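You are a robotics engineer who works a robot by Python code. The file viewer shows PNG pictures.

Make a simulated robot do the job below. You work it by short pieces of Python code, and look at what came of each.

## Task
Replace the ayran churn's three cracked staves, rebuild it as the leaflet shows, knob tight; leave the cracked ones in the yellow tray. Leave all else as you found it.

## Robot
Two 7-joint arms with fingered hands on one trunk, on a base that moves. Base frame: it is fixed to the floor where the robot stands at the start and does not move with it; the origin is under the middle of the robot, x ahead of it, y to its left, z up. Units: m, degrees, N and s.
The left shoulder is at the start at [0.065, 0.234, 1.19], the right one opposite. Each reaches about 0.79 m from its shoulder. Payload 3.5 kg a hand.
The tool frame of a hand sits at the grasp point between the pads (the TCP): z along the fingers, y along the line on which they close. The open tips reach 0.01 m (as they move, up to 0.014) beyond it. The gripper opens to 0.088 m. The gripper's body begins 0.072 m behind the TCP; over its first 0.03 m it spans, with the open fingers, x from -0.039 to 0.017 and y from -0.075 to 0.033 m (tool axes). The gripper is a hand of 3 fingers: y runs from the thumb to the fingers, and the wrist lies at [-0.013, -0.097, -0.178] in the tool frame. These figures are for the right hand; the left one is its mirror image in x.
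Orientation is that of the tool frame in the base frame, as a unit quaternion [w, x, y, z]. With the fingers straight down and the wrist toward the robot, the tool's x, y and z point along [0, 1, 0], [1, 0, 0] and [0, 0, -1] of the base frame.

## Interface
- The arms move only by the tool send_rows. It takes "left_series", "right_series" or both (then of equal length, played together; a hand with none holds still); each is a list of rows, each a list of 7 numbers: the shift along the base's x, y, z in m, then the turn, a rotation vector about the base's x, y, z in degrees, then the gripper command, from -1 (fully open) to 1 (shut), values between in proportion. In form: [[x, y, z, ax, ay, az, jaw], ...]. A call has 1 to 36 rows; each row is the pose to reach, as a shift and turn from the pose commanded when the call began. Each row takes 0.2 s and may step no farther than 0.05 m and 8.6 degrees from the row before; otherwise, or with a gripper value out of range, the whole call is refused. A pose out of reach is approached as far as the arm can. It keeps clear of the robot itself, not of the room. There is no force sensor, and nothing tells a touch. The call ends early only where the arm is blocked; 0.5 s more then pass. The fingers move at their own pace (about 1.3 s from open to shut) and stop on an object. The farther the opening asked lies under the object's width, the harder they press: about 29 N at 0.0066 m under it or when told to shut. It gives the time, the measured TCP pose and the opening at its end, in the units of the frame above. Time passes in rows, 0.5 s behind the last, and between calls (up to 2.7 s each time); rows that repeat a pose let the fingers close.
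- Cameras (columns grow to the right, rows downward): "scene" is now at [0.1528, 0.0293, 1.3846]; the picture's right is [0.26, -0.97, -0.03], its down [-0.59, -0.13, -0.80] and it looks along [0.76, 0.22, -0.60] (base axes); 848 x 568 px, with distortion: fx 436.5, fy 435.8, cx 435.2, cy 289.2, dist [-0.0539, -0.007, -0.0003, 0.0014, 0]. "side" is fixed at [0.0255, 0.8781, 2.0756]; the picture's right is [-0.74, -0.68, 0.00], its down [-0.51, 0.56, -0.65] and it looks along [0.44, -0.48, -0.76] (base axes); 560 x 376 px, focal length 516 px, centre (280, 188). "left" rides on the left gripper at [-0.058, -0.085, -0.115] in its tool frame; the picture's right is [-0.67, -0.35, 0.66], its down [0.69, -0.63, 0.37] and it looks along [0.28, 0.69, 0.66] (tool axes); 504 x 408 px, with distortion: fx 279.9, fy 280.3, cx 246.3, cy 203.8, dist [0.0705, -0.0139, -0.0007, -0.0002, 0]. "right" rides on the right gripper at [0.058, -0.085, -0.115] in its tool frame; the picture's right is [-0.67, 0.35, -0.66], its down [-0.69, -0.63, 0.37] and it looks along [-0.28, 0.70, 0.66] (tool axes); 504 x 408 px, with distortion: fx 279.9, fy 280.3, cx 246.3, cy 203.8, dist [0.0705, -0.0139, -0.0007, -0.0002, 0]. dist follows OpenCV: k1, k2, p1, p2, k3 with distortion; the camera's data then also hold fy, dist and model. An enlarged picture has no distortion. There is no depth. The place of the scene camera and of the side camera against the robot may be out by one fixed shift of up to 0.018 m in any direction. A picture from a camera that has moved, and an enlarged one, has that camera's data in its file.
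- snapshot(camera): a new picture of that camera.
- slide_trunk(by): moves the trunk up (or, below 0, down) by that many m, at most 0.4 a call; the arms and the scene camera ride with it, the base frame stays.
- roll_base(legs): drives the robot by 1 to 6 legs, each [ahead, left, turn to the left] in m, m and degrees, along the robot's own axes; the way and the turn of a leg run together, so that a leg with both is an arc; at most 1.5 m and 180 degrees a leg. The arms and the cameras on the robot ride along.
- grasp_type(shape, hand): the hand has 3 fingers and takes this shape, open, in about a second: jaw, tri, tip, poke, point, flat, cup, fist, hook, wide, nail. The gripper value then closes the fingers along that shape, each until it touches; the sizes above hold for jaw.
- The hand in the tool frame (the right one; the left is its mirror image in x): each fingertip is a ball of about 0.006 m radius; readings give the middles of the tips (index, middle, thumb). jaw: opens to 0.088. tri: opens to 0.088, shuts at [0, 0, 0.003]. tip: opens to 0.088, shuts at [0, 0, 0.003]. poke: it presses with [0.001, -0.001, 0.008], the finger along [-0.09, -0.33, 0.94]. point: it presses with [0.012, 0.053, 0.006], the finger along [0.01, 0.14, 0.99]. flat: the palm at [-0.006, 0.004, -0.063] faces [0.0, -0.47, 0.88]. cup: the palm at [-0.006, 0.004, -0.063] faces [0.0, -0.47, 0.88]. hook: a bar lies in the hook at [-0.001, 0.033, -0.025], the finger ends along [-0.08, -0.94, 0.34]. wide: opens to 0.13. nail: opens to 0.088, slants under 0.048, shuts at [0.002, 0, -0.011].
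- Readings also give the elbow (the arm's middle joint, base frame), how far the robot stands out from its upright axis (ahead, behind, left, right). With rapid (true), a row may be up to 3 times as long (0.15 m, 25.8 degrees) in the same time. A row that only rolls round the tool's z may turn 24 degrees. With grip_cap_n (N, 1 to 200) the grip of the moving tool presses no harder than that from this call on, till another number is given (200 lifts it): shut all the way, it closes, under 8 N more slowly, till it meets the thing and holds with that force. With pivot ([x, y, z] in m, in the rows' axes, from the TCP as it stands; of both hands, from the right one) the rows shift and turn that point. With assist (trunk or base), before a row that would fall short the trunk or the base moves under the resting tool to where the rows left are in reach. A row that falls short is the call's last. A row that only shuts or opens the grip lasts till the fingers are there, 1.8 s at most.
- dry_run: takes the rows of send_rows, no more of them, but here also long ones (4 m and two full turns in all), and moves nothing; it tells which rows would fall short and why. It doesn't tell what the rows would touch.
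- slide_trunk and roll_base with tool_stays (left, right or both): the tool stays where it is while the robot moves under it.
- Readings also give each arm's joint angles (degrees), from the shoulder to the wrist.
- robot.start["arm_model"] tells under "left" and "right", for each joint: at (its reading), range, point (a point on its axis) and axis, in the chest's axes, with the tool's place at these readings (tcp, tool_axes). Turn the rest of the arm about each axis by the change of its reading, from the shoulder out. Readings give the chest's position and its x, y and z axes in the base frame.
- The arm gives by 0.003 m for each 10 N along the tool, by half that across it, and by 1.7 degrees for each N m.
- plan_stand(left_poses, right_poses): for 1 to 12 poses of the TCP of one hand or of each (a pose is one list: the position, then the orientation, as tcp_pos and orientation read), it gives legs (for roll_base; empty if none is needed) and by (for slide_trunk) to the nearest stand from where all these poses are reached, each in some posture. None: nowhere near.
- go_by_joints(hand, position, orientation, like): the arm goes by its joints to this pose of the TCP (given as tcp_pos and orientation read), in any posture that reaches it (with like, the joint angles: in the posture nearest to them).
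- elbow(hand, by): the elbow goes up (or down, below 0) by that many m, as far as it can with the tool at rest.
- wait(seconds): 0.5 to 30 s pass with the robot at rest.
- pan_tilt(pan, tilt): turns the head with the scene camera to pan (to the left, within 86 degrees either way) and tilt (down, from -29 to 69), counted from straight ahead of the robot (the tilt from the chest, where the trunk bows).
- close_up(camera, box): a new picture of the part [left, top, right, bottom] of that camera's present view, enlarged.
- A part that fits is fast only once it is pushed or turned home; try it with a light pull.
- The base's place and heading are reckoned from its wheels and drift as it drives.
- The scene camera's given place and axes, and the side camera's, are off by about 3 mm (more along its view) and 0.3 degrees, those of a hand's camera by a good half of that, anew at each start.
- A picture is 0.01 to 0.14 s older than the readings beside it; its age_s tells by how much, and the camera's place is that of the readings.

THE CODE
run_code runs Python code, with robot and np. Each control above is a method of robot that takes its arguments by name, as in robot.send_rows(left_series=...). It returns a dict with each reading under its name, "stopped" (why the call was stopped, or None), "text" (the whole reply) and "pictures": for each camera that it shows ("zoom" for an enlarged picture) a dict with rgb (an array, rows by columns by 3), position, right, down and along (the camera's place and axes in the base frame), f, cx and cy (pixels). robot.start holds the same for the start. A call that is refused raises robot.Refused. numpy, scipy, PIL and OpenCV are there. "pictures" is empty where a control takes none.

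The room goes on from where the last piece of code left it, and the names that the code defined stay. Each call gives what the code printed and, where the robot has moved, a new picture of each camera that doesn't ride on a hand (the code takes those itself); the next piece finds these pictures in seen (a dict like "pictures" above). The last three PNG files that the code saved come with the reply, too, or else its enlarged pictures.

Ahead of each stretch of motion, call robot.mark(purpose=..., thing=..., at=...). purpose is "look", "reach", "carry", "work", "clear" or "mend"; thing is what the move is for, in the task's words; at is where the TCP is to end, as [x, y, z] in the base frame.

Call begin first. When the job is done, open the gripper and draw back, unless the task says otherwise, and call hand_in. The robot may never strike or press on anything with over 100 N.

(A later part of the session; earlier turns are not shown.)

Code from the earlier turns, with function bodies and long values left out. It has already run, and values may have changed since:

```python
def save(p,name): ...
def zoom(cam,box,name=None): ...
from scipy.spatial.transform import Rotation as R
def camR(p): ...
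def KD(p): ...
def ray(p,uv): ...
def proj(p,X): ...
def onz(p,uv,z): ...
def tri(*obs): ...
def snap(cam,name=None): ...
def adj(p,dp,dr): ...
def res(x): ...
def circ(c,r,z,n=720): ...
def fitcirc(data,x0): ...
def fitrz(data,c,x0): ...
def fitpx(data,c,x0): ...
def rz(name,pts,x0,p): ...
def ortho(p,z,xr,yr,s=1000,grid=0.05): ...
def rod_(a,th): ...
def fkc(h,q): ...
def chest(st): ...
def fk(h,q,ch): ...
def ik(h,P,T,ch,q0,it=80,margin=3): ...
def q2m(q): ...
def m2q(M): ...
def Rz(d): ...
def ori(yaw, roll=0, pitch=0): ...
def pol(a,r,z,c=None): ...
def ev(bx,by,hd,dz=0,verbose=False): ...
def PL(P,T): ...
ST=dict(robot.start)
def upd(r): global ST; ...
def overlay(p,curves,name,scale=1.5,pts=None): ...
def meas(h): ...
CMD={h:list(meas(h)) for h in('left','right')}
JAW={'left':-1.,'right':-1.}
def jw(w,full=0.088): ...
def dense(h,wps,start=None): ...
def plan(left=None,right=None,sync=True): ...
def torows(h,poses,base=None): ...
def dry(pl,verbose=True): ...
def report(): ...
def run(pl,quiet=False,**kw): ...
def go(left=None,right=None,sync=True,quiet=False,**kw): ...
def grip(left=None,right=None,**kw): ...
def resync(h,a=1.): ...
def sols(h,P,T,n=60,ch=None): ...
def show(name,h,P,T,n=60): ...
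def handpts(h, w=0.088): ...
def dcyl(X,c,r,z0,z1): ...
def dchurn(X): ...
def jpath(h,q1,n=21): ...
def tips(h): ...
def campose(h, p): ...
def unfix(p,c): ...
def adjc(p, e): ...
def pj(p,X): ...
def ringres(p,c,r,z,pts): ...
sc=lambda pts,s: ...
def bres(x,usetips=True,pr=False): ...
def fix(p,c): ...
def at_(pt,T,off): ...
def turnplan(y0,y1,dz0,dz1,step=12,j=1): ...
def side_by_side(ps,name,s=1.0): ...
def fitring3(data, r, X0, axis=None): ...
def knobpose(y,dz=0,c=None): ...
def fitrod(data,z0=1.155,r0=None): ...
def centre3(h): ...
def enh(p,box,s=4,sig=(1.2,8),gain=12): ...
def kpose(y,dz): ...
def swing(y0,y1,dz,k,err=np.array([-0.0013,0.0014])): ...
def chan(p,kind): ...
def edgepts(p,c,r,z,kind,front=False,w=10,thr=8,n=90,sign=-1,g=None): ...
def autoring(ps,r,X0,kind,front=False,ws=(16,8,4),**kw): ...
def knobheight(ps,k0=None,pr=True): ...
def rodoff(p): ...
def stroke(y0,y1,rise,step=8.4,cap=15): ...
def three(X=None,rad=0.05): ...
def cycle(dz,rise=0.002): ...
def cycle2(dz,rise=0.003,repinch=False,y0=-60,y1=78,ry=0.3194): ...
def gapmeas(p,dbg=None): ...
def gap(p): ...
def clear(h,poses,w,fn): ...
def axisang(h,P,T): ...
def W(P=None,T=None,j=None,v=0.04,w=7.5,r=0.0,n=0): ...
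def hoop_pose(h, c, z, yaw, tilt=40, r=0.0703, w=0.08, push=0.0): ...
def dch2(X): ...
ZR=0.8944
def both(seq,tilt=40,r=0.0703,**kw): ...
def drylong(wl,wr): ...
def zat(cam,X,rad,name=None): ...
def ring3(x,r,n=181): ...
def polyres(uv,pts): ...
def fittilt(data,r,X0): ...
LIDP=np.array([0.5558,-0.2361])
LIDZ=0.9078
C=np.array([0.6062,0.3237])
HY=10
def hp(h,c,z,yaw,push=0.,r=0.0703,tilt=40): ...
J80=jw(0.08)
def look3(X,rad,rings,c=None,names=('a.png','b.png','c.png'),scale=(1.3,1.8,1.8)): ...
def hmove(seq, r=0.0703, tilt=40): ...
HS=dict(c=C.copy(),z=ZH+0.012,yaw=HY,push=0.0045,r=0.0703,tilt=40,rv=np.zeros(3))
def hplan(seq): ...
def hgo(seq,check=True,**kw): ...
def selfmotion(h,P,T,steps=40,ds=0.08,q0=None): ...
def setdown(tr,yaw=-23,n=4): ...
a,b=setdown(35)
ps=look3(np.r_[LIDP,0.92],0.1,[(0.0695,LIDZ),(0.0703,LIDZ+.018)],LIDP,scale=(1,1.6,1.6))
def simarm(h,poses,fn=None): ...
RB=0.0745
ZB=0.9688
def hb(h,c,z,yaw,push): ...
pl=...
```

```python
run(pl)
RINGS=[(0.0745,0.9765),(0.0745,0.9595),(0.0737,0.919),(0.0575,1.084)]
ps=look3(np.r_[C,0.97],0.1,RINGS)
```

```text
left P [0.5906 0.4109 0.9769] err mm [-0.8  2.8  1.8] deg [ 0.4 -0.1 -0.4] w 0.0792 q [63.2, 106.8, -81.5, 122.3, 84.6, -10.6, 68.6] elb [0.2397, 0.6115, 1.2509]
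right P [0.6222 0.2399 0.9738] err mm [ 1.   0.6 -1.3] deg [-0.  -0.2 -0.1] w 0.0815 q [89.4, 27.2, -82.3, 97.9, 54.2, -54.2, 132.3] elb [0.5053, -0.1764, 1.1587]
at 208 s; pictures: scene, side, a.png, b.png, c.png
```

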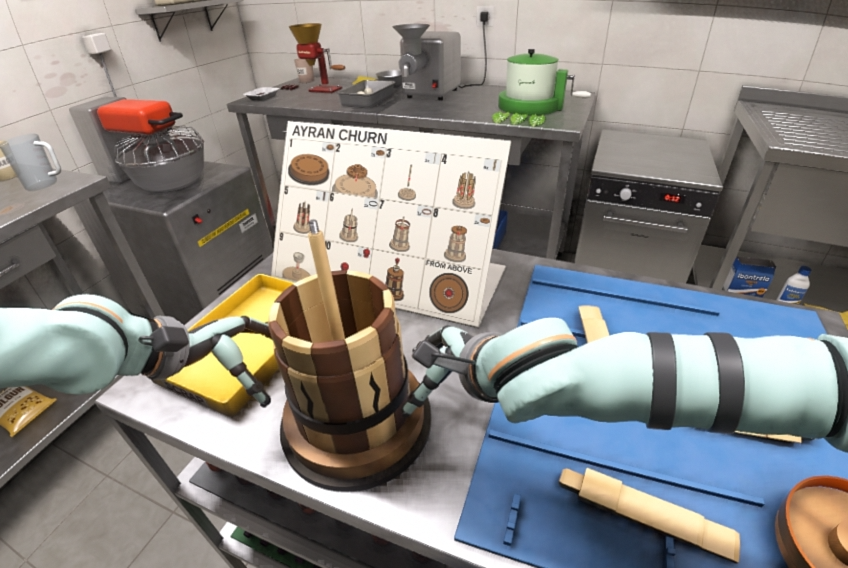

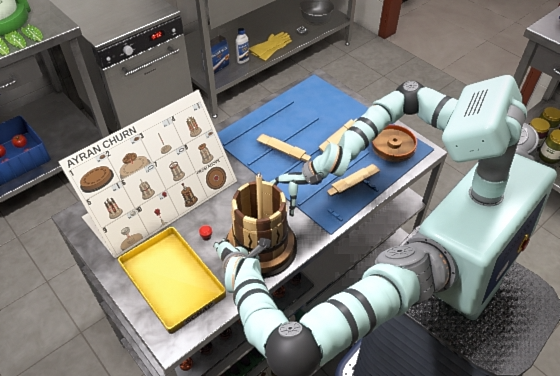

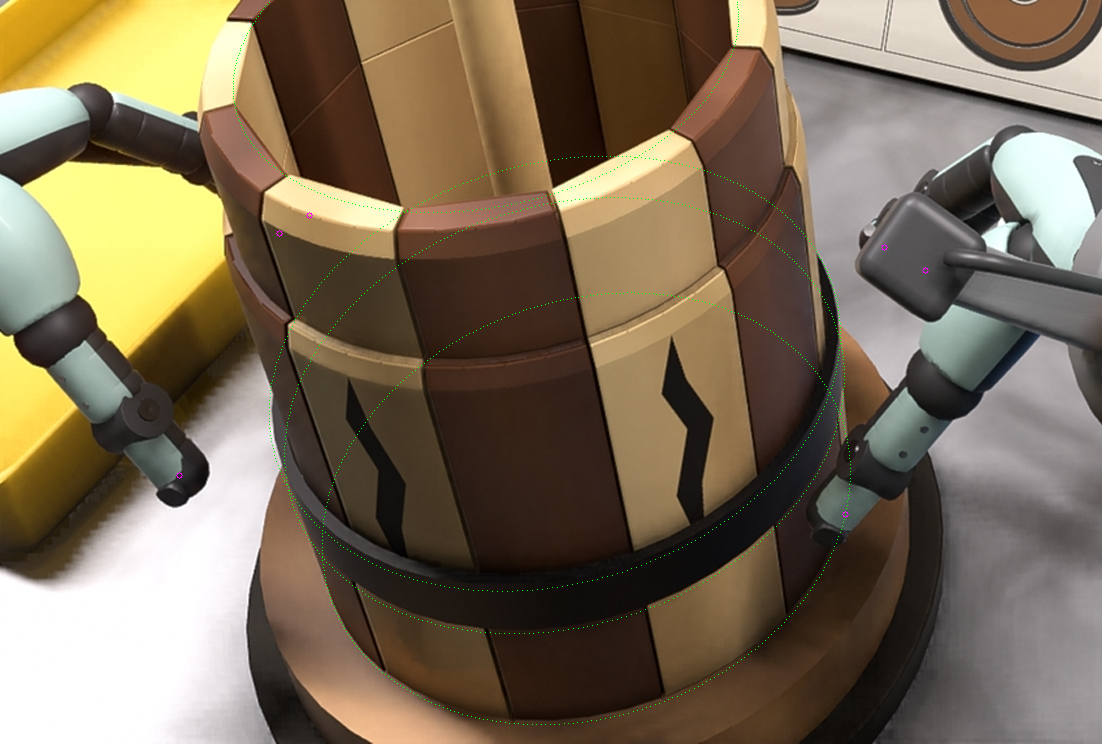

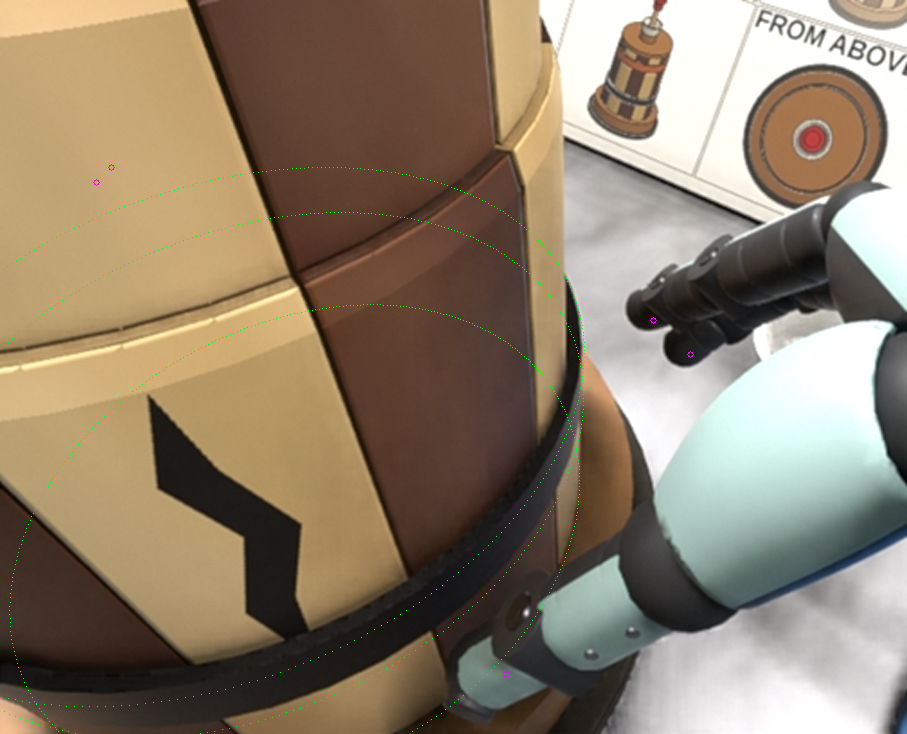

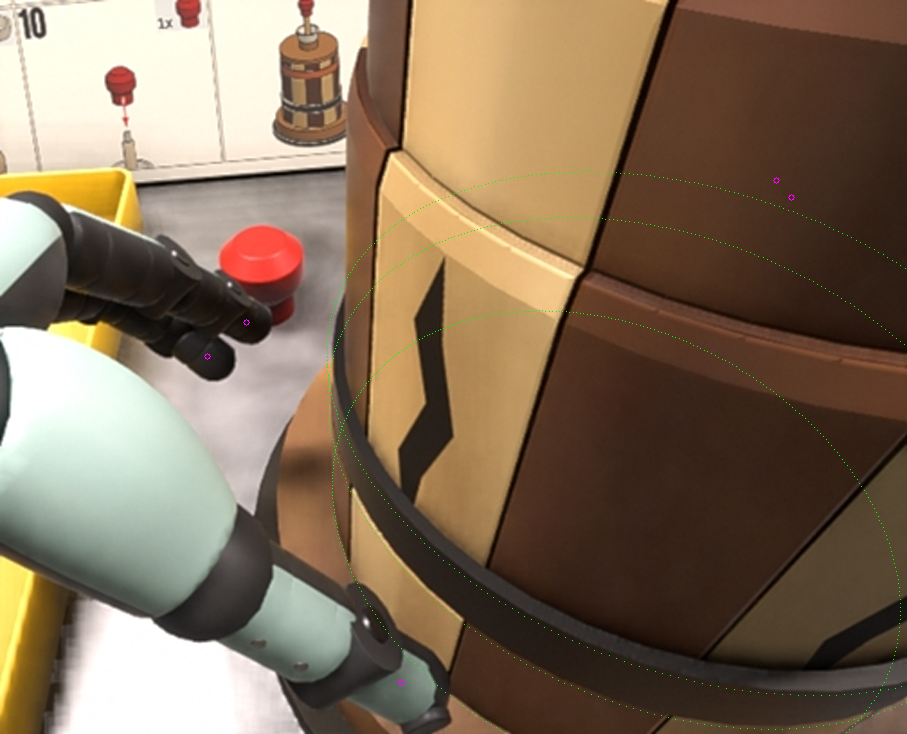

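```python
ps_black0=ps; RB=0.074; ZB=0.9695
HS.update(c=C.copy(),z=ZB+0.0053,yaw=HY,push=-0.0165,r=RB)
hgo([dict(z=ZB,push=-0.004,v=.006,n=2),dict(push=0.006,n=3)])
robot.mark(purpose='work',thing='black hoop (slide it up)',at=[0.606,0.324,0.995])
hgo([dict(z=ZB+0.025,v=.005)])
ps=look3(np.r_[C,0.99],0.11,[(0.074,0.978+.025),(0.074,0.96+.025),(0.0737,0.919),(0.0575,1.084)],scale=(1.2,1.4,1.4))
```

```text
left P [0.5959 0.3898 0.9712] err mm [0.6 3.9 1.4] deg [ 0.6 -0.1 -0.4] w 0.0792 q [67.4, 103.9, -85.3, 123.7, 63.1, -12.9, 91.5] elb [0.2538, 0.6063, 1.2457]
right P [0.618  0.2603 0.9704] err mm [ 0.8 -1.3  0.6] deg [-0.2 -0.2 -0.2] w 0.0809 q [90.3, 23.3, -83.2, 94.6, 53.6, -54.4, 133.8] elb [0.5107, -0.1544, 1.1593]
squeeze mm 5.2 0.0792 0.0809
left P [0.5953 0.3907 0.9949] err mm [-0.   4.8  0.1] deg [ 0.6 -0.  -0.3] w 0.0806 q [71.8, 106.1, -85.9, 124.6, 76.9, -15.3, 81.3] elb [0.2479, 0.6088, 1.2547]
right P [0.6192 0.2615 0.9954] err mm [ 2.  -0.1  0.6] deg [-0.2 -0.2 -0.2] w 0.0786 q [93.0, 24.5, -81.9, 95.6, 57.7, -55.7, 132.9] elb [0.5115, -0.1586, 1.173]
squeeze mm 5.2 0.0806 0.0786
at 211 s; pictures: scene, side, a.png, b.png, c.png
```

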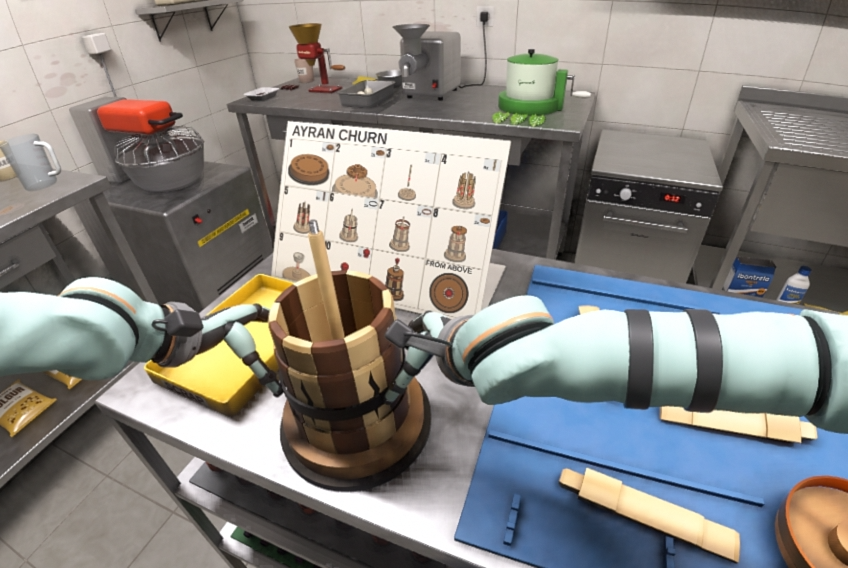

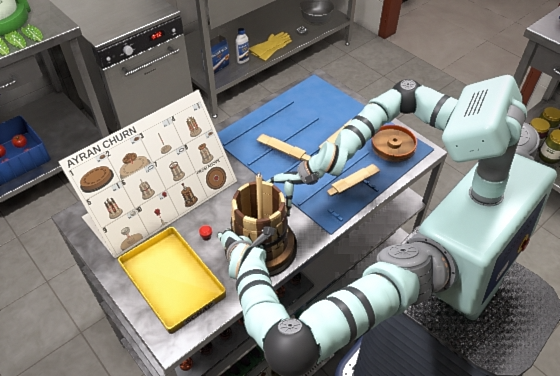

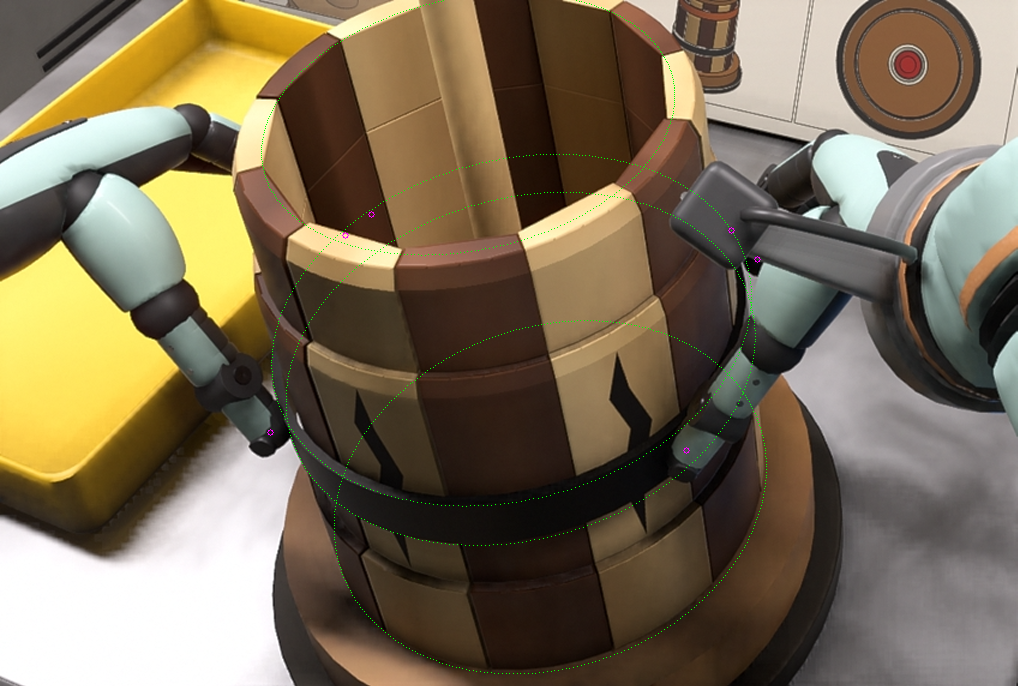

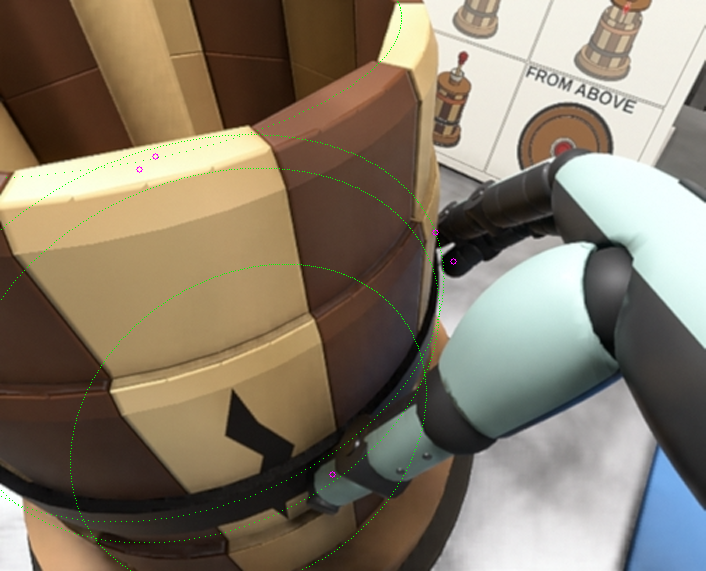

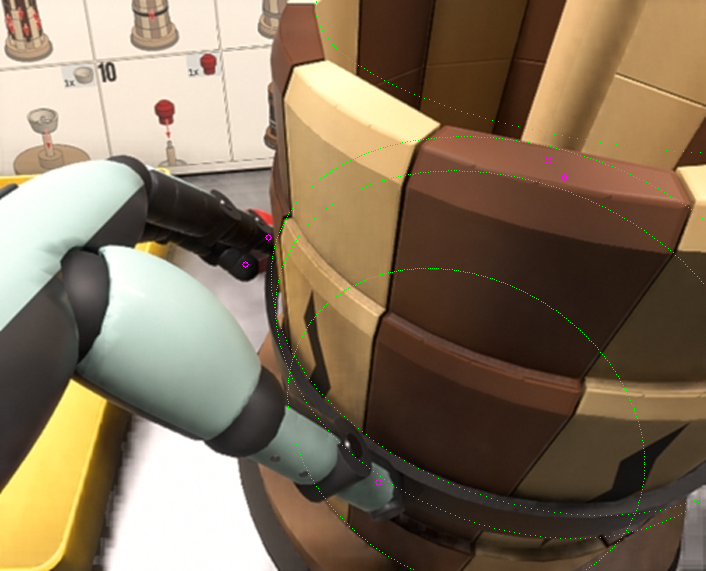

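```python
robot.mark(purpose='carry',thing='black hoop',at=[0.678,0.072,0.904])
hgo([dict(z=1.06,push=0.007,v=.009),dict(z=1.215,v=.02)])
zA=zat('scene',[0.58,-0.03,0.9],0.085,'a.png'); zB=zat('scene',[0.73,-0.16,0.9],0.075,'b.png'); zC=zat('scene',[0.83,0.01,0.9],0.085,'c.png')
dA=zat('side',[0.58,-0.03,0.9],0.085); dB=zat('side',[0.73,-0.16,0.9],0.085); dC=zat('side',[0.83,0.01,0.9],0.085)
```

```text
left P [0.5957 0.3894 1.2149] err mm [ 0.2  4.5 -0.4] deg [ 0.6  0.1 -0.2] w 0.0784 q [92.1, 111.8, -65.4, 116.7, 129.4, -57.6, 72.0] elb [0.2186, 0.5992, 1.2857]
right P [0.6186 0.2606 1.2159] err mm [ 1.5 -2.   0.6] deg [-0.3 -0.1 -0.1] w 0.0802 q [116.0, 31.3, -71.5, 89.2, 95.6, -65.3, 119.1] elb [0.4801, -0.1554, 1.3107]
squeeze mm 6.6 0.0784 0.0802
at 215 s; pictures: scene, side, a.png, b.png, c.png
```

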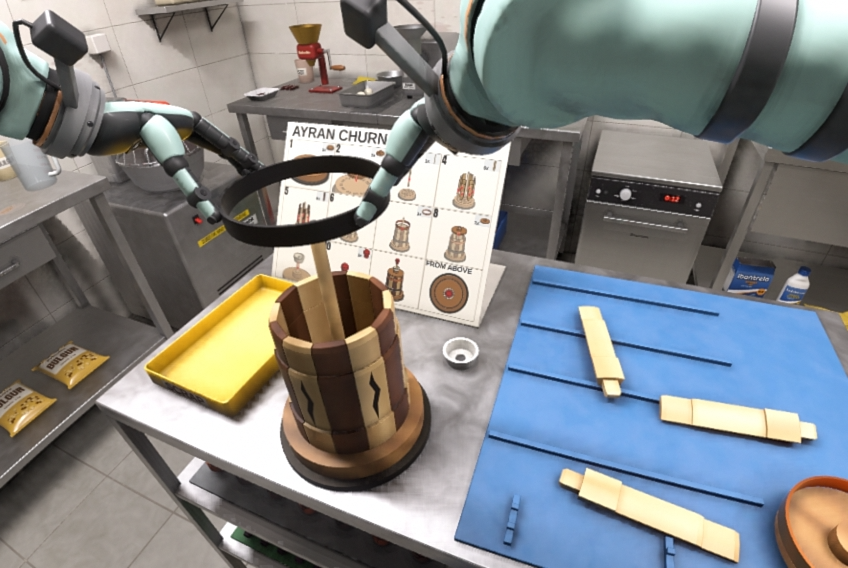

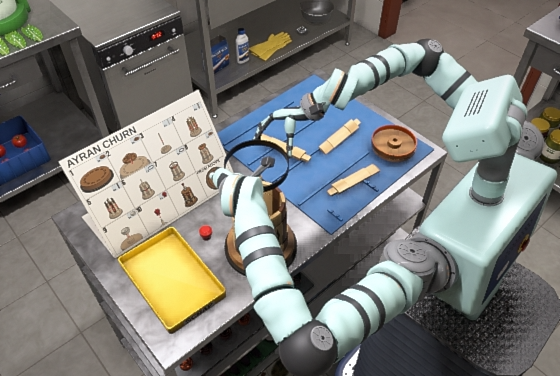

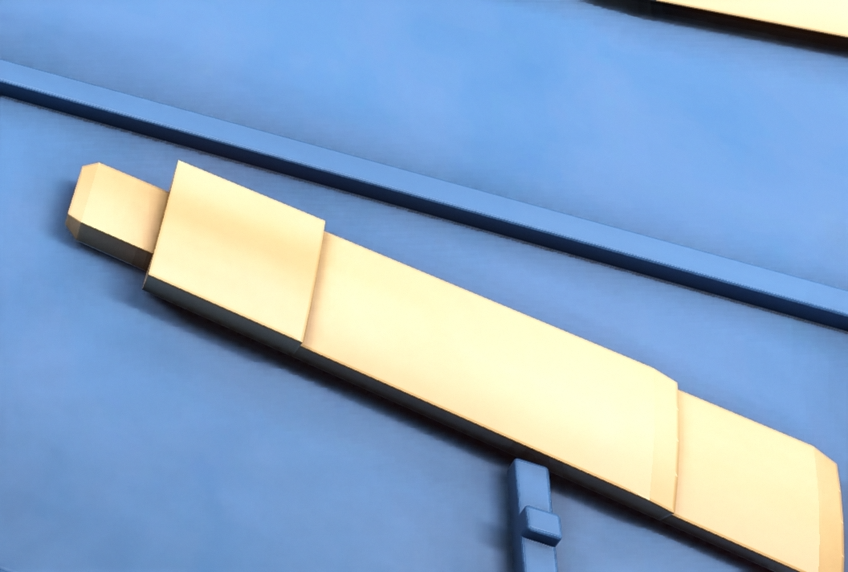

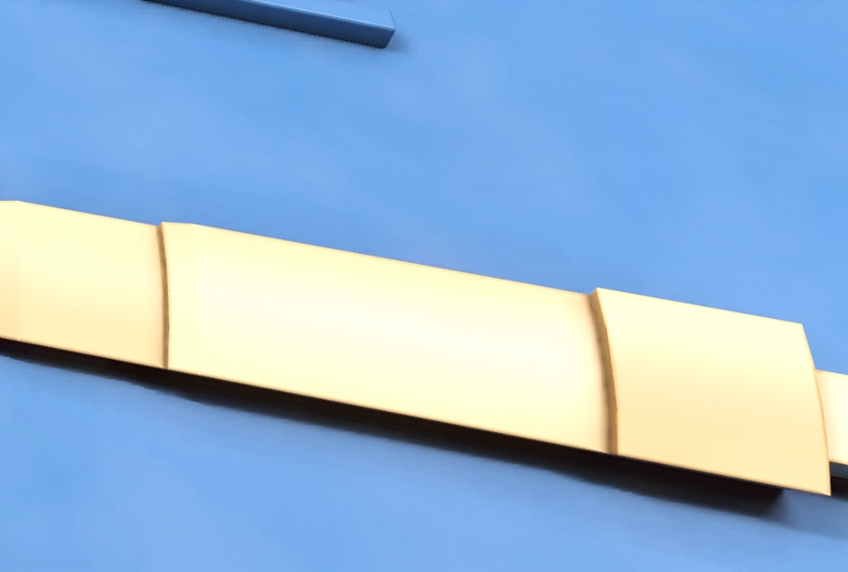

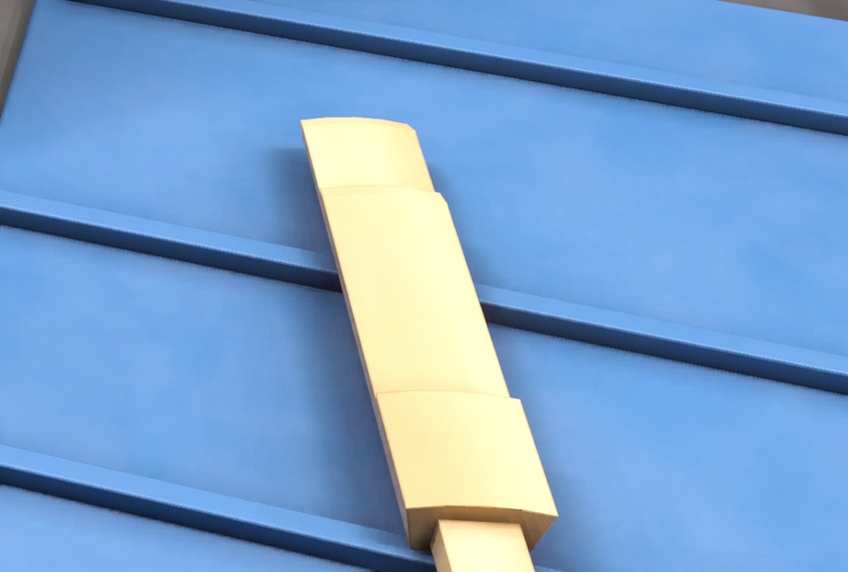

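```python
for z,n in((dA,'a.png'),(dB,'b.png'),(dC,'c.png')): save(z,n)
```

```text
at 215 s; pictures: a.png, b.png, c.png
```

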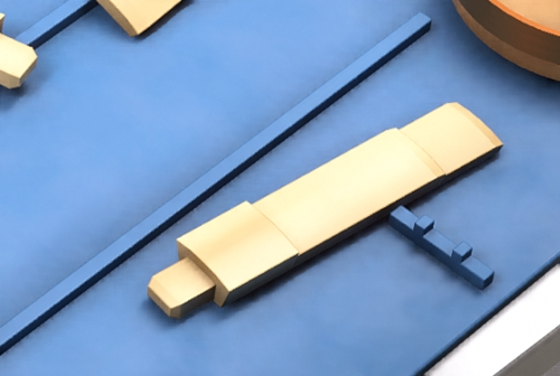

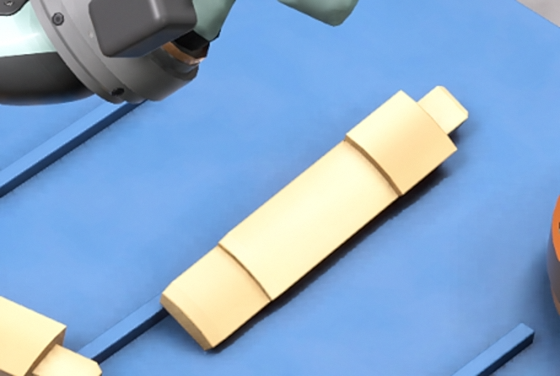

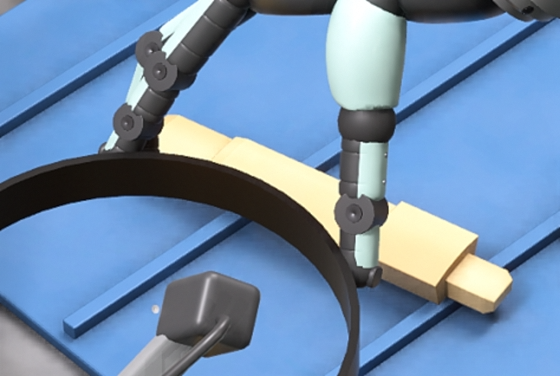

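```python
cor={'A':[('foot far',(178,160),(177,240)),('foot near',(146,274),(229,292)),('low far',(325,219),(247,201)),('low near',(302,343),(298,254)),('mid far',(678,390),(400,129)),('mid near',(674,514),(444,175)),('top far',(836,462),(455,103)),('ten far',(98,163),(158,278)),('ten near',(80,222),(181,302))],
     'B':[('foot far',(802,324),(402,90)),('foot near',(830,494),(457,149)),('low far',(597,289),(348,134)),('low near',(617,455),(402,193)),('mid far',(157,224),(218,244)),('mid near',(163,367),(270,300))],
     'C':[('foot left',(406,508),(438,277)),('foot right',(558,515),(478,236)),('low right',(520,399),(401,202)),('mid right',(435,192),(226,137))]}
PT={}
for k,(a,b) in {'A':(zA,dA),'B':(zB,dB),'C':(zC,dC)}.items():
    for n,u,v in cor[k]:
        X,e=tri((a,u),(b,v)); PT[k,n]=X; print(k,n,X,e)
for k in 'AB':
    f=(PT[k,'foot far']+PT[k,'foot near'])/2; print(k,[round(float(np.linalg.norm((PT[k,n+' far']+PT[k,n+' near'])/2-f)),4) for n in('low','mid')],[round(float(np.linalg.norm(PT[k,n+' far']-PT[k,n+' near'])),4) for n in('foot','low','mid')])
print('C tenon end',onz(dC,(495,305),0.903),onz(dC,(512,282),0.905))
```

```text
A foot far [0.5927 0.0325 0.9093] [0.0001, 0.0001]
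A foot near [0.5566 0.0412 0.9098] [0.0001, 0.0001]
A low far [ 0.5835 -0.0058  0.9109] [0.0002, 0.0002]
A low near [0.5488 0.0016 0.9079] [0.0002, 0.0002]
A mid far [ 0.5596 -0.089   0.9091] [0.0002, 0.0002]
A mid near [ 0.5304 -0.0836  0.9043] [0.0, 0.0]
A top far [ 0.5543 -0.1258  0.9019] [0.0001, 0.0001]
A ten far [0.5862 0.0544 0.9082] [0.0008, 0.0008]
A ten near [0.5692 0.0583 0.9071] [0.0004, 0.0004]
B foot far [ 0.718  -0.227   0.9221] [0.0009, 0.0009]
B foot near [ 0.685  -0.2271  0.907 ] [0.0008, 0.0008]
B low far [ 0.7176 -0.1871  0.9224] [0.001, 0.001]
B low near [ 0.6859 -0.188   0.9059] [0.0012, 0.0012]
B mid far [ 0.7201 -0.0997  0.9154] [0.0009, 0.0009]
B mid near [ 0.6896 -0.0996  0.9017] [0.0008, 0.0008]
C foot left [0.728  0.0192 0.9198] [0.0025, 0.0025]
C foot right [ 0.7365 -0.0171  0.9151] [0.0006, 0.0006]
C low right [ 0.7764 -0.0108  0.9141] [0.0006, 0.0006]
C mid right [0.8693 0.0048 0.9043] [0.0014, 0.0014]
A [0.0398, 0.1267] [0.0371, 0.0356, 0.0301]
B [0.0395, 0.1276] [0.0363, 0.0357, 0.0334]
C tenon end [0.7113 0.0003 0.903 ] [ 0.7137 -0.014   0.905 ]
at 215 s; pictures: none, as the robot has not moved
```

```python
def dbox(X,o,ax,lo,hi):
    Y=(X-o)@ax; d=np.maximum(np.array(lo)-Y,Y-np.array(hi)); return np.linalg.norm(np.maximum(d,0),axis=1)+np.minimum(d.max(1),0)
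def dspare(X,which='ABC'):
    o=[]
    for k,(p,hd,zt) in {'A':((0.5746,0.0369,0),-103.5,0.908),'B':((0.7015,-0.227,0),88.7,0.92),'C':((0.732,0.001,0),10,0.916)}.items():
        if k in which: o+=[dbox(X,np.array(p),Rz(hd),(0,-.019,.88),(.165,.019,zt)),dbox(X,np.array(p),Rz(hd),(-.022,-.009,.88),(0,.009,zt-.004))]
    return np.minimum.reduce(o)
def dribs(X): return np.minimum.reduce([dbox(X,np.array([x,y,0]),Rz(-94.5),(0,-.003,.88),(.315,.003,ZR)) for x,y in((0.623,0.146),(0.744,0.1405))])
dcup=lambda X:dcyl(X,np.array([0.751,0.2145]),0.027,0.88,0.907)
for c in((0.68,0.085),(0.68,0.095)):
    for y in(25,32,40):
        o=[]
        for h in('left','right'):
            ps_=[hb(h,c,0.904,y,pu)+(0,) for pu in(0.003,-0.012)]
            o+=[clear(h,ps_,0.08,f) for f in(dch2,dspare,dribs,dcup)]
        print(c,y,o,'hoop',round(float(dspare(circ(c,0.074,0.9)).min()),3))
P2=np.array([0.68,0.09])
seq2=[dict(c=np.array([0.675,0.10]),z=1.215,yaw=30,v=.025,k=.05),dict(c=P2,z=0.97,yaw=33,v=.025,k=.02),dict(z=ZR+0.009+0.012,v=.012)]
pl=hplan(seq2+[dict(z=0.904,v=.01),dict(push=-0.012,n=2)])[0]; dry(pl); print([(min(clear(h,[q],0.08,dch2) for q in pl[h]),simarm(h,pl[h])) for h in pl])
```

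```text
(0.68, 0.085) 25 [0.006, 0.063, 0.004, 0.036, 0.204, -0.011, 0.007, 0.133] hoop 0.007
(0.68, 0.085) 32 [0.012, 0.054, 0.006, 0.048, 0.199, -0.011, 0.009, 0.125] hoop 0.007
(0.68, 0.085) 40 [0.022, 0.043, 0.008, 0.058, 0.191, -0.007, 0.011, 0.114] hoop 0.007
(0.68, 0.095) 25 [-0.004, 0.073, 0.005, 0.034, 0.195, -0.011, 0.006, 0.123] hoop 0.016
(0.68, 0.095) 32 [0.002, 0.063, 0.007, 0.043, 0.19, -0.01, 0.009, 0.115] hoop 0.016
(0.68, 0.095) 40 [0.013, 0.053, 0.009, 0.053, 0.183, 0.002, 0.011, 0.104] hoop 0.016
dry 27 rows: every row is in reach
left fingertips at the last pose, as now bent (base frame): [[0.677, 0.181, 0.904], [0.668, 0.187, 0.896], [0.599, 0.132, 0.903]]
right fingertips at the last pose, as now bent (base frame): [[0.763, 0.049, 0.903], [0.764, 0.04, 0.894], [0.684, -0.002, 0.903]]
[(0.009, (0.017, array([ 61.,  49., -74., 122.,  41., -94., 171.]))), (0.084, (0.227, array([ 63.,  38., -53.,  67., 119., -57.,  19.])))]
at 215 s; pictures: scene, side
```

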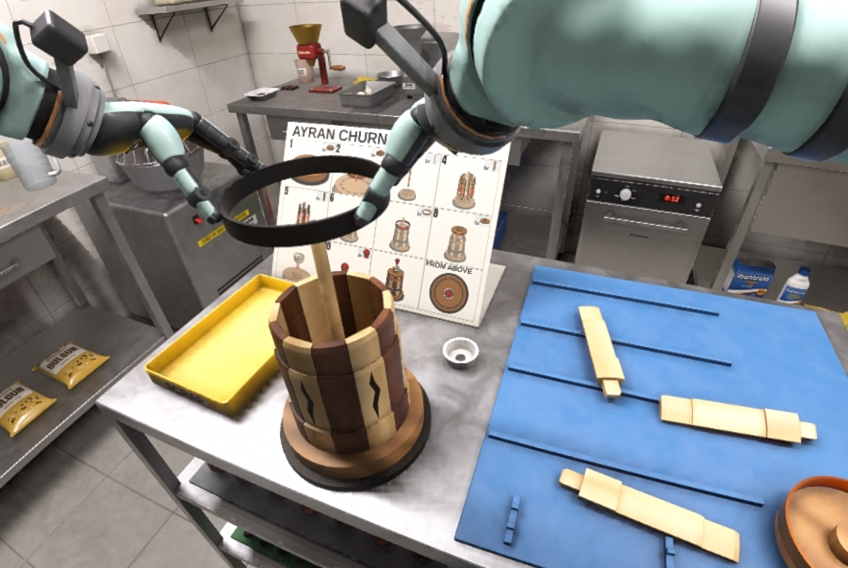

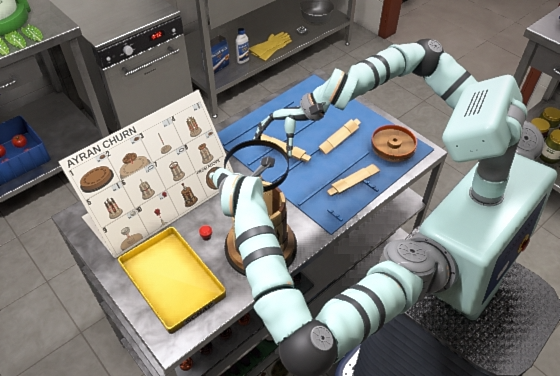

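```python
for c in((0.68,0.088),(0.68,0.095)):
  for tilt in(20,26):
    for y in(25,32,38):
        o=[]
        for h in('left','right'):
            ps_=[hp(h,c,0.904,y,pu,RB,tilt)+(0,) for pu in(0.003,-0.008)]
            o+=[clear(h,ps_,0.08,f) for f in(dch2,dspare,dribs,dcup)]
        print(c,tilt,y,o)
P,T=hp('right',(0.68,0.092),0.904,32,-0.008,RB,24); s=handpts('right',0.08); X=s[:,:3]@T.T+P; print(np.c_[X,dspare(X)-s[:,3]])
```

```text
(0.68, 0.088) 20 25 [0.034, 0.066, 0.004, 0.038, 0.201, -0.004, 0.007, 0.13]
(0.68, 0.088) 20 32 [0.038, 0.057, 0.007, 0.047, 0.196, -0.001, 0.009, 0.121]
(0.68, 0.088) 20 38 [0.039, 0.049, 0.008, 0.054, 0.19, 0.004, 0.011, 0.114]
(0.68, 0.088) 26 25 [0.025, 0.066, 0.004, 0.037, 0.201, -0.004, 0.007, 0.13]
(0.68, 0.088) 26 32 [0.029, 0.057, 0.007, 0.047, 0.196, -0.004, 0.009, 0.121]
(0.68, 0.088) 26 38 [0.034, 0.049, 0.008, 0.054, 0.19, 0.001, 0.011, 0.114]
(0.68, 0.095) 20 25 [0.027, 0.073, 0.005, 0.035, 0.195, -0.001, 0.006, 0.123]
(0.68, 0.095) 20 32 [0.031, 0.063, 0.007, 0.043, 0.19, 0.003, 0.009, 0.114]
(0.68, 0.095) 20 38 [0.033, 0.055, 0.009, 0.05, 0.184, 0.01, 0.01, 0.107]
(0.68, 0.095) 26 25 [0.018, 0.073, 0.005, 0.035, 0.195, -0.004, 0.006, 0.123]
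(0.68, 0.095) 26 32 [0.023, 0.063, 0.007, 0.043, 0.19, -0.001, 0.009, 0.114]
(0.68, 0.095) 26 38 [0.029, 0.055, 0.009, 0.05, 0.184, 0.007, 0.01, 0.107]
[[ 0.7585  0.0538  0.9049  0.0214]
 [ 0.7646  0.0425  0.8992  0.0092]
 [ 0.6801  0.0053  0.904   0.0216]
 [ 0.7644  0.0466  0.9304  0.0148]
 [ 0.7723  0.0322  0.9231 -0.0015]
 [ 0.7631  0.0363  0.9541  0.0285]
 [ 0.7727  0.0187  0.9452  0.0182]
 [ 0.685  -0.0045  0.9287  0.0193]
 [ 0.6928 -0.0142  0.9561  0.0341]
 [ 0.7475 -0.0094  0.9784  0.0344]
 [ 0.7058 -0.037   0.9881  0.0426]
 [ 0.698  -0.0612  1.0233  0.0613]
 [ 0.6781 -0.0926  1.0639  0.0941]
 [ 0.6448 -0.008   1.0349  0.1115]]
at 215 s; pictures: none, as the robot has not moved
```

```python
def hplan(seq):
    CMD['hoop']=[np.r_[HS['c'],HS['z']],R.from_rotvec(HS['rv']).as_matrix()@Rz(HS['yaw'])]; s=dict(HS); wps=[]; wt=[]
    for q in seq:
        s.update({k:v for k,v in q.items() if k in HS}); w=W(np.r_[s['c'],s['z']],R.from_rotvec(s['rv']).as_matrix()@Rz(s['yaw']),s['push'],v=q.get('v',.02),w=3,r=q.get('k',0),n=q.get('n',0)); wps.append(w); wt.append(dict(w,j=s['tilt']))
    JAW['hoop']=HS['push']; f,t=dense('hoop',wps); JAW['hoop']=HS['tilt']; f2,_=dense('hoop',wt); n=int(np.ceil(t-1e-6)); out={'left':[],'right':[]}
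    for i in range(n):
        p,M,pu=f(t*(i+1)/n); tl=f2(t*(i+1)/n)[2]
        for h in out:
            P,T=hoop_pose(h,np.zeros(2),0,0,tl,HS['r'],0.08,pu); out[h].append((p+M@P,M@T,J80))
    return out,s
P2=np.array([0.68,0.094])
seq2=[dict(c=np.array([0.67,0.11]),z=1.215,yaw=24,tilt=36,v=.025,k=.05),dict(c=P2,z=0.97,yaw=38,tilt=24,v=.025,k=.02),dict(z=ZR+0.009+0.011,v=.012)]
pl=hplan(seq2+[dict(z=0.904,v=.01),dict(push=-0.009,n=2)])[0]; r=dry(pl); print([(min(clear(h,[q],0.08,dch2) for q in pl[h]),simarm(h,pl[h])) for h in pl])
if 'every row' in r['text']:
    hgo(seq2)
    ps=look3(np.r_[P2,0.91],0.11,[(0.074,HS['z']+.009),(0.074,HS['z']-.009)],P2,scale=(1.2,1.6,1.6))
```

```text
dry 27 rows: every row is in reach
left fingertips at the last pose, as now bent (base frame): [[0.671, 0.183, 0.904], [0.66, 0.189, 0.899], [0.597, 0.126, 0.904]]
right fingertips at the last pose, as now bent (base frame): [[0.764, 0.063, 0.903], [0.768, 0.053, 0.897], [0.69, 0.005, 0.903]]
[(0.03, (0.014, array([  54.,   35.,  -57.,  116.,   62., -126.,  165.]))), (0.084, (0.227, array([ 70.,  39., -61.,  71., 106., -55.,  24.])))]
left P [0.6429 0.1438 0.9157] err mm [0.9 1.  0. ] deg [ 0.4  0.3 -0.5] w 0.0825 q [59.6, 34.8, -59.8, 113.7, 65.3, -125.5, 167.0] elb [0.4493, 0.4206, 1.0382]
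right P [0.7188 0.0429 0.9155] err mm [ 0.6 -2.4 -0.2] deg [-0.2  0.2 -0.3] w 0.0787 q [70.6, 40.2, -62.2, 75.9, 103.7, -54.5, 29.1] elb [0.4714, -0.2708, 1.0977]
squeeze mm 2.5 0.0825 0.0787
at 220 s; pictures: scene, side, a.png, b.png, c.png
```

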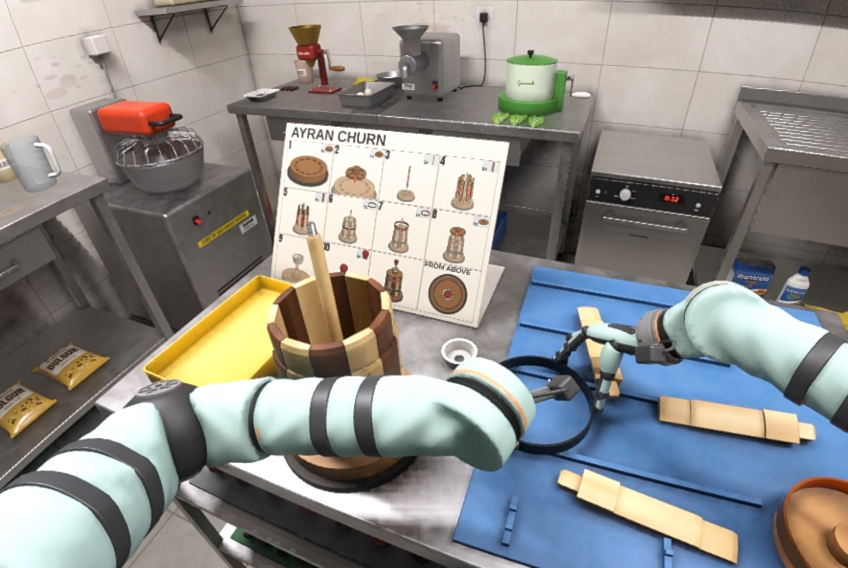

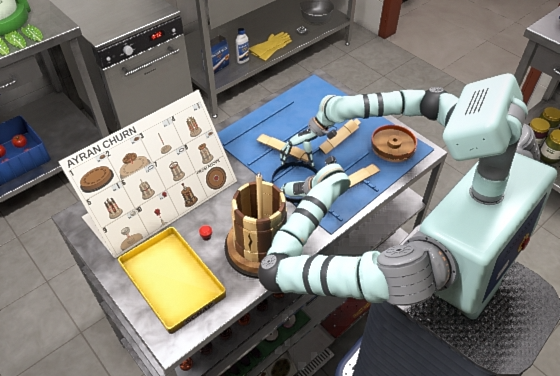

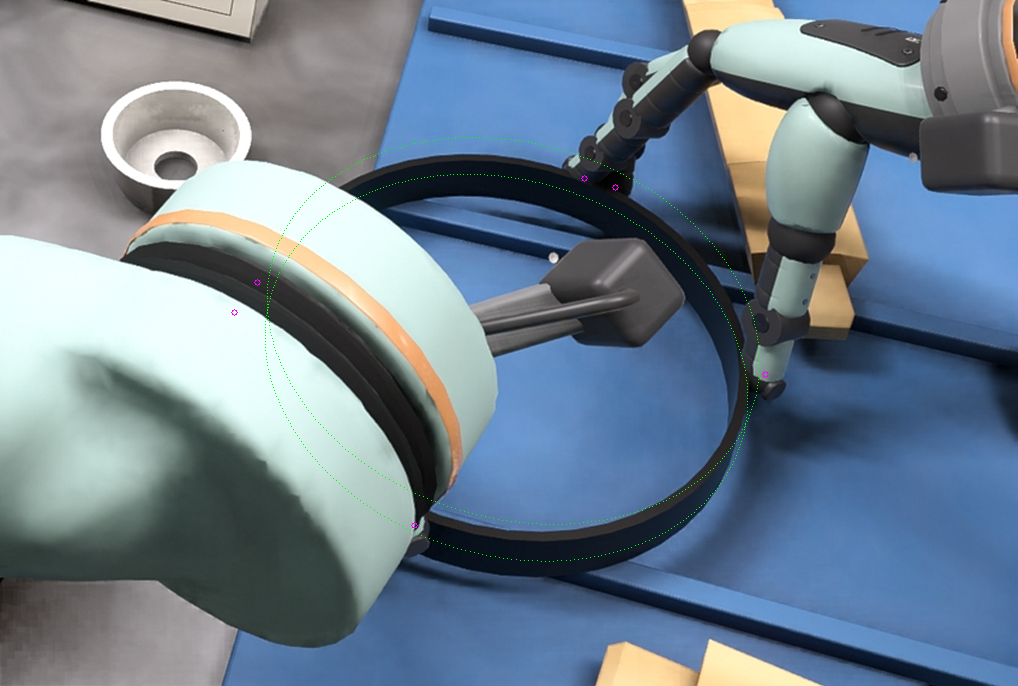

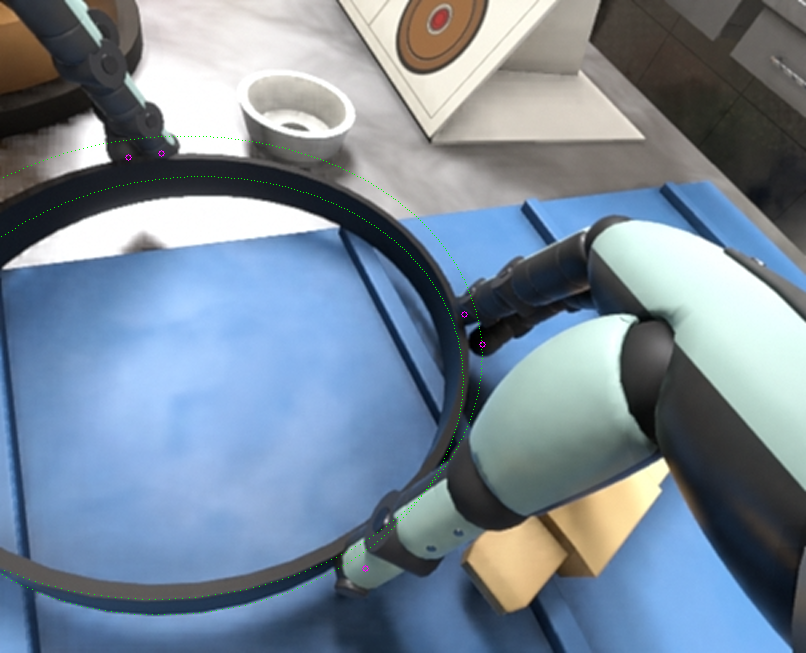

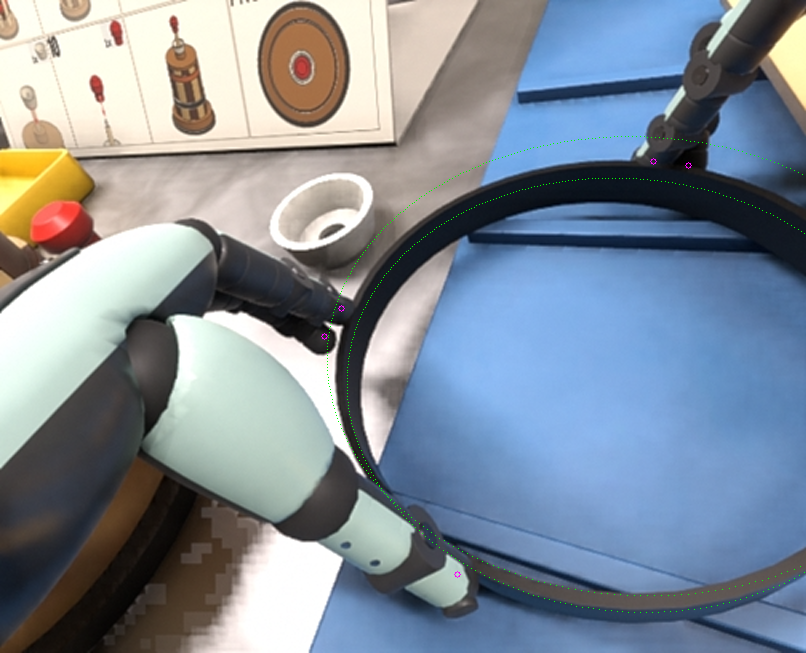

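```python
hgo([dict(z=HS['z']-0.0055,v=.003)])
robot.mark(purpose='clear',thing='black hoop',at=[0.68,0.094,0.915])
hgo([dict(push=-0.006,n=3)])
ps_blk=look3(np.r_[P2,0.91],0.11,[(0.074,ZR+.018),(0.074,ZR)],P2,scale=(1.2,1.6,1.6))
```

```text
left P [0.6409 0.1443 0.913 ] err mm [-1.1  1.5  2.8] deg [ 0.3  0.3 -0.7] w 0.0782 q [56.9, 33.3, -56.9, 113.6, 63.6, -126.7, 164.8] elb [0.4425, 0.4208, 1.0237]
right P [0.7184 0.0431 0.9118] err mm [ 0.2 -2.2  1.6] deg [ 0.1 -0.1 -0.4] w 0.0801 q [70.4, 39.9, -62.1, 75.3, 103.6, -54.1, 28.4] elb [0.473, -0.2675, 1.0971]
squeeze mm 3.7 0.0782 0.0801
left P [0.6353 0.1524 0.9109] err mm [ 1.3 -0.7  0.7] deg [ 0.3  0.4 -0.5] w 0.0809 q [51.3, 31.4, -51.8, 115.5, 61.0, -130.0, 161.5] elb [0.4238, 0.4196, 0.9975]
right P [0.7265 0.0355 0.9114] err mm [0.3 0.5 1.2] deg [ 0.1  0.1 -0.1] w 0.0808 q [70.2, 39.8, -61.2, 73.3, 105.6, -55.1, 25.7] elb [0.4717, -0.271, 1.0943]
squeeze mm -1.5 0.0809 0.0808
at 223 s; pictures: scene, side, a.png, b.png, c.png
```

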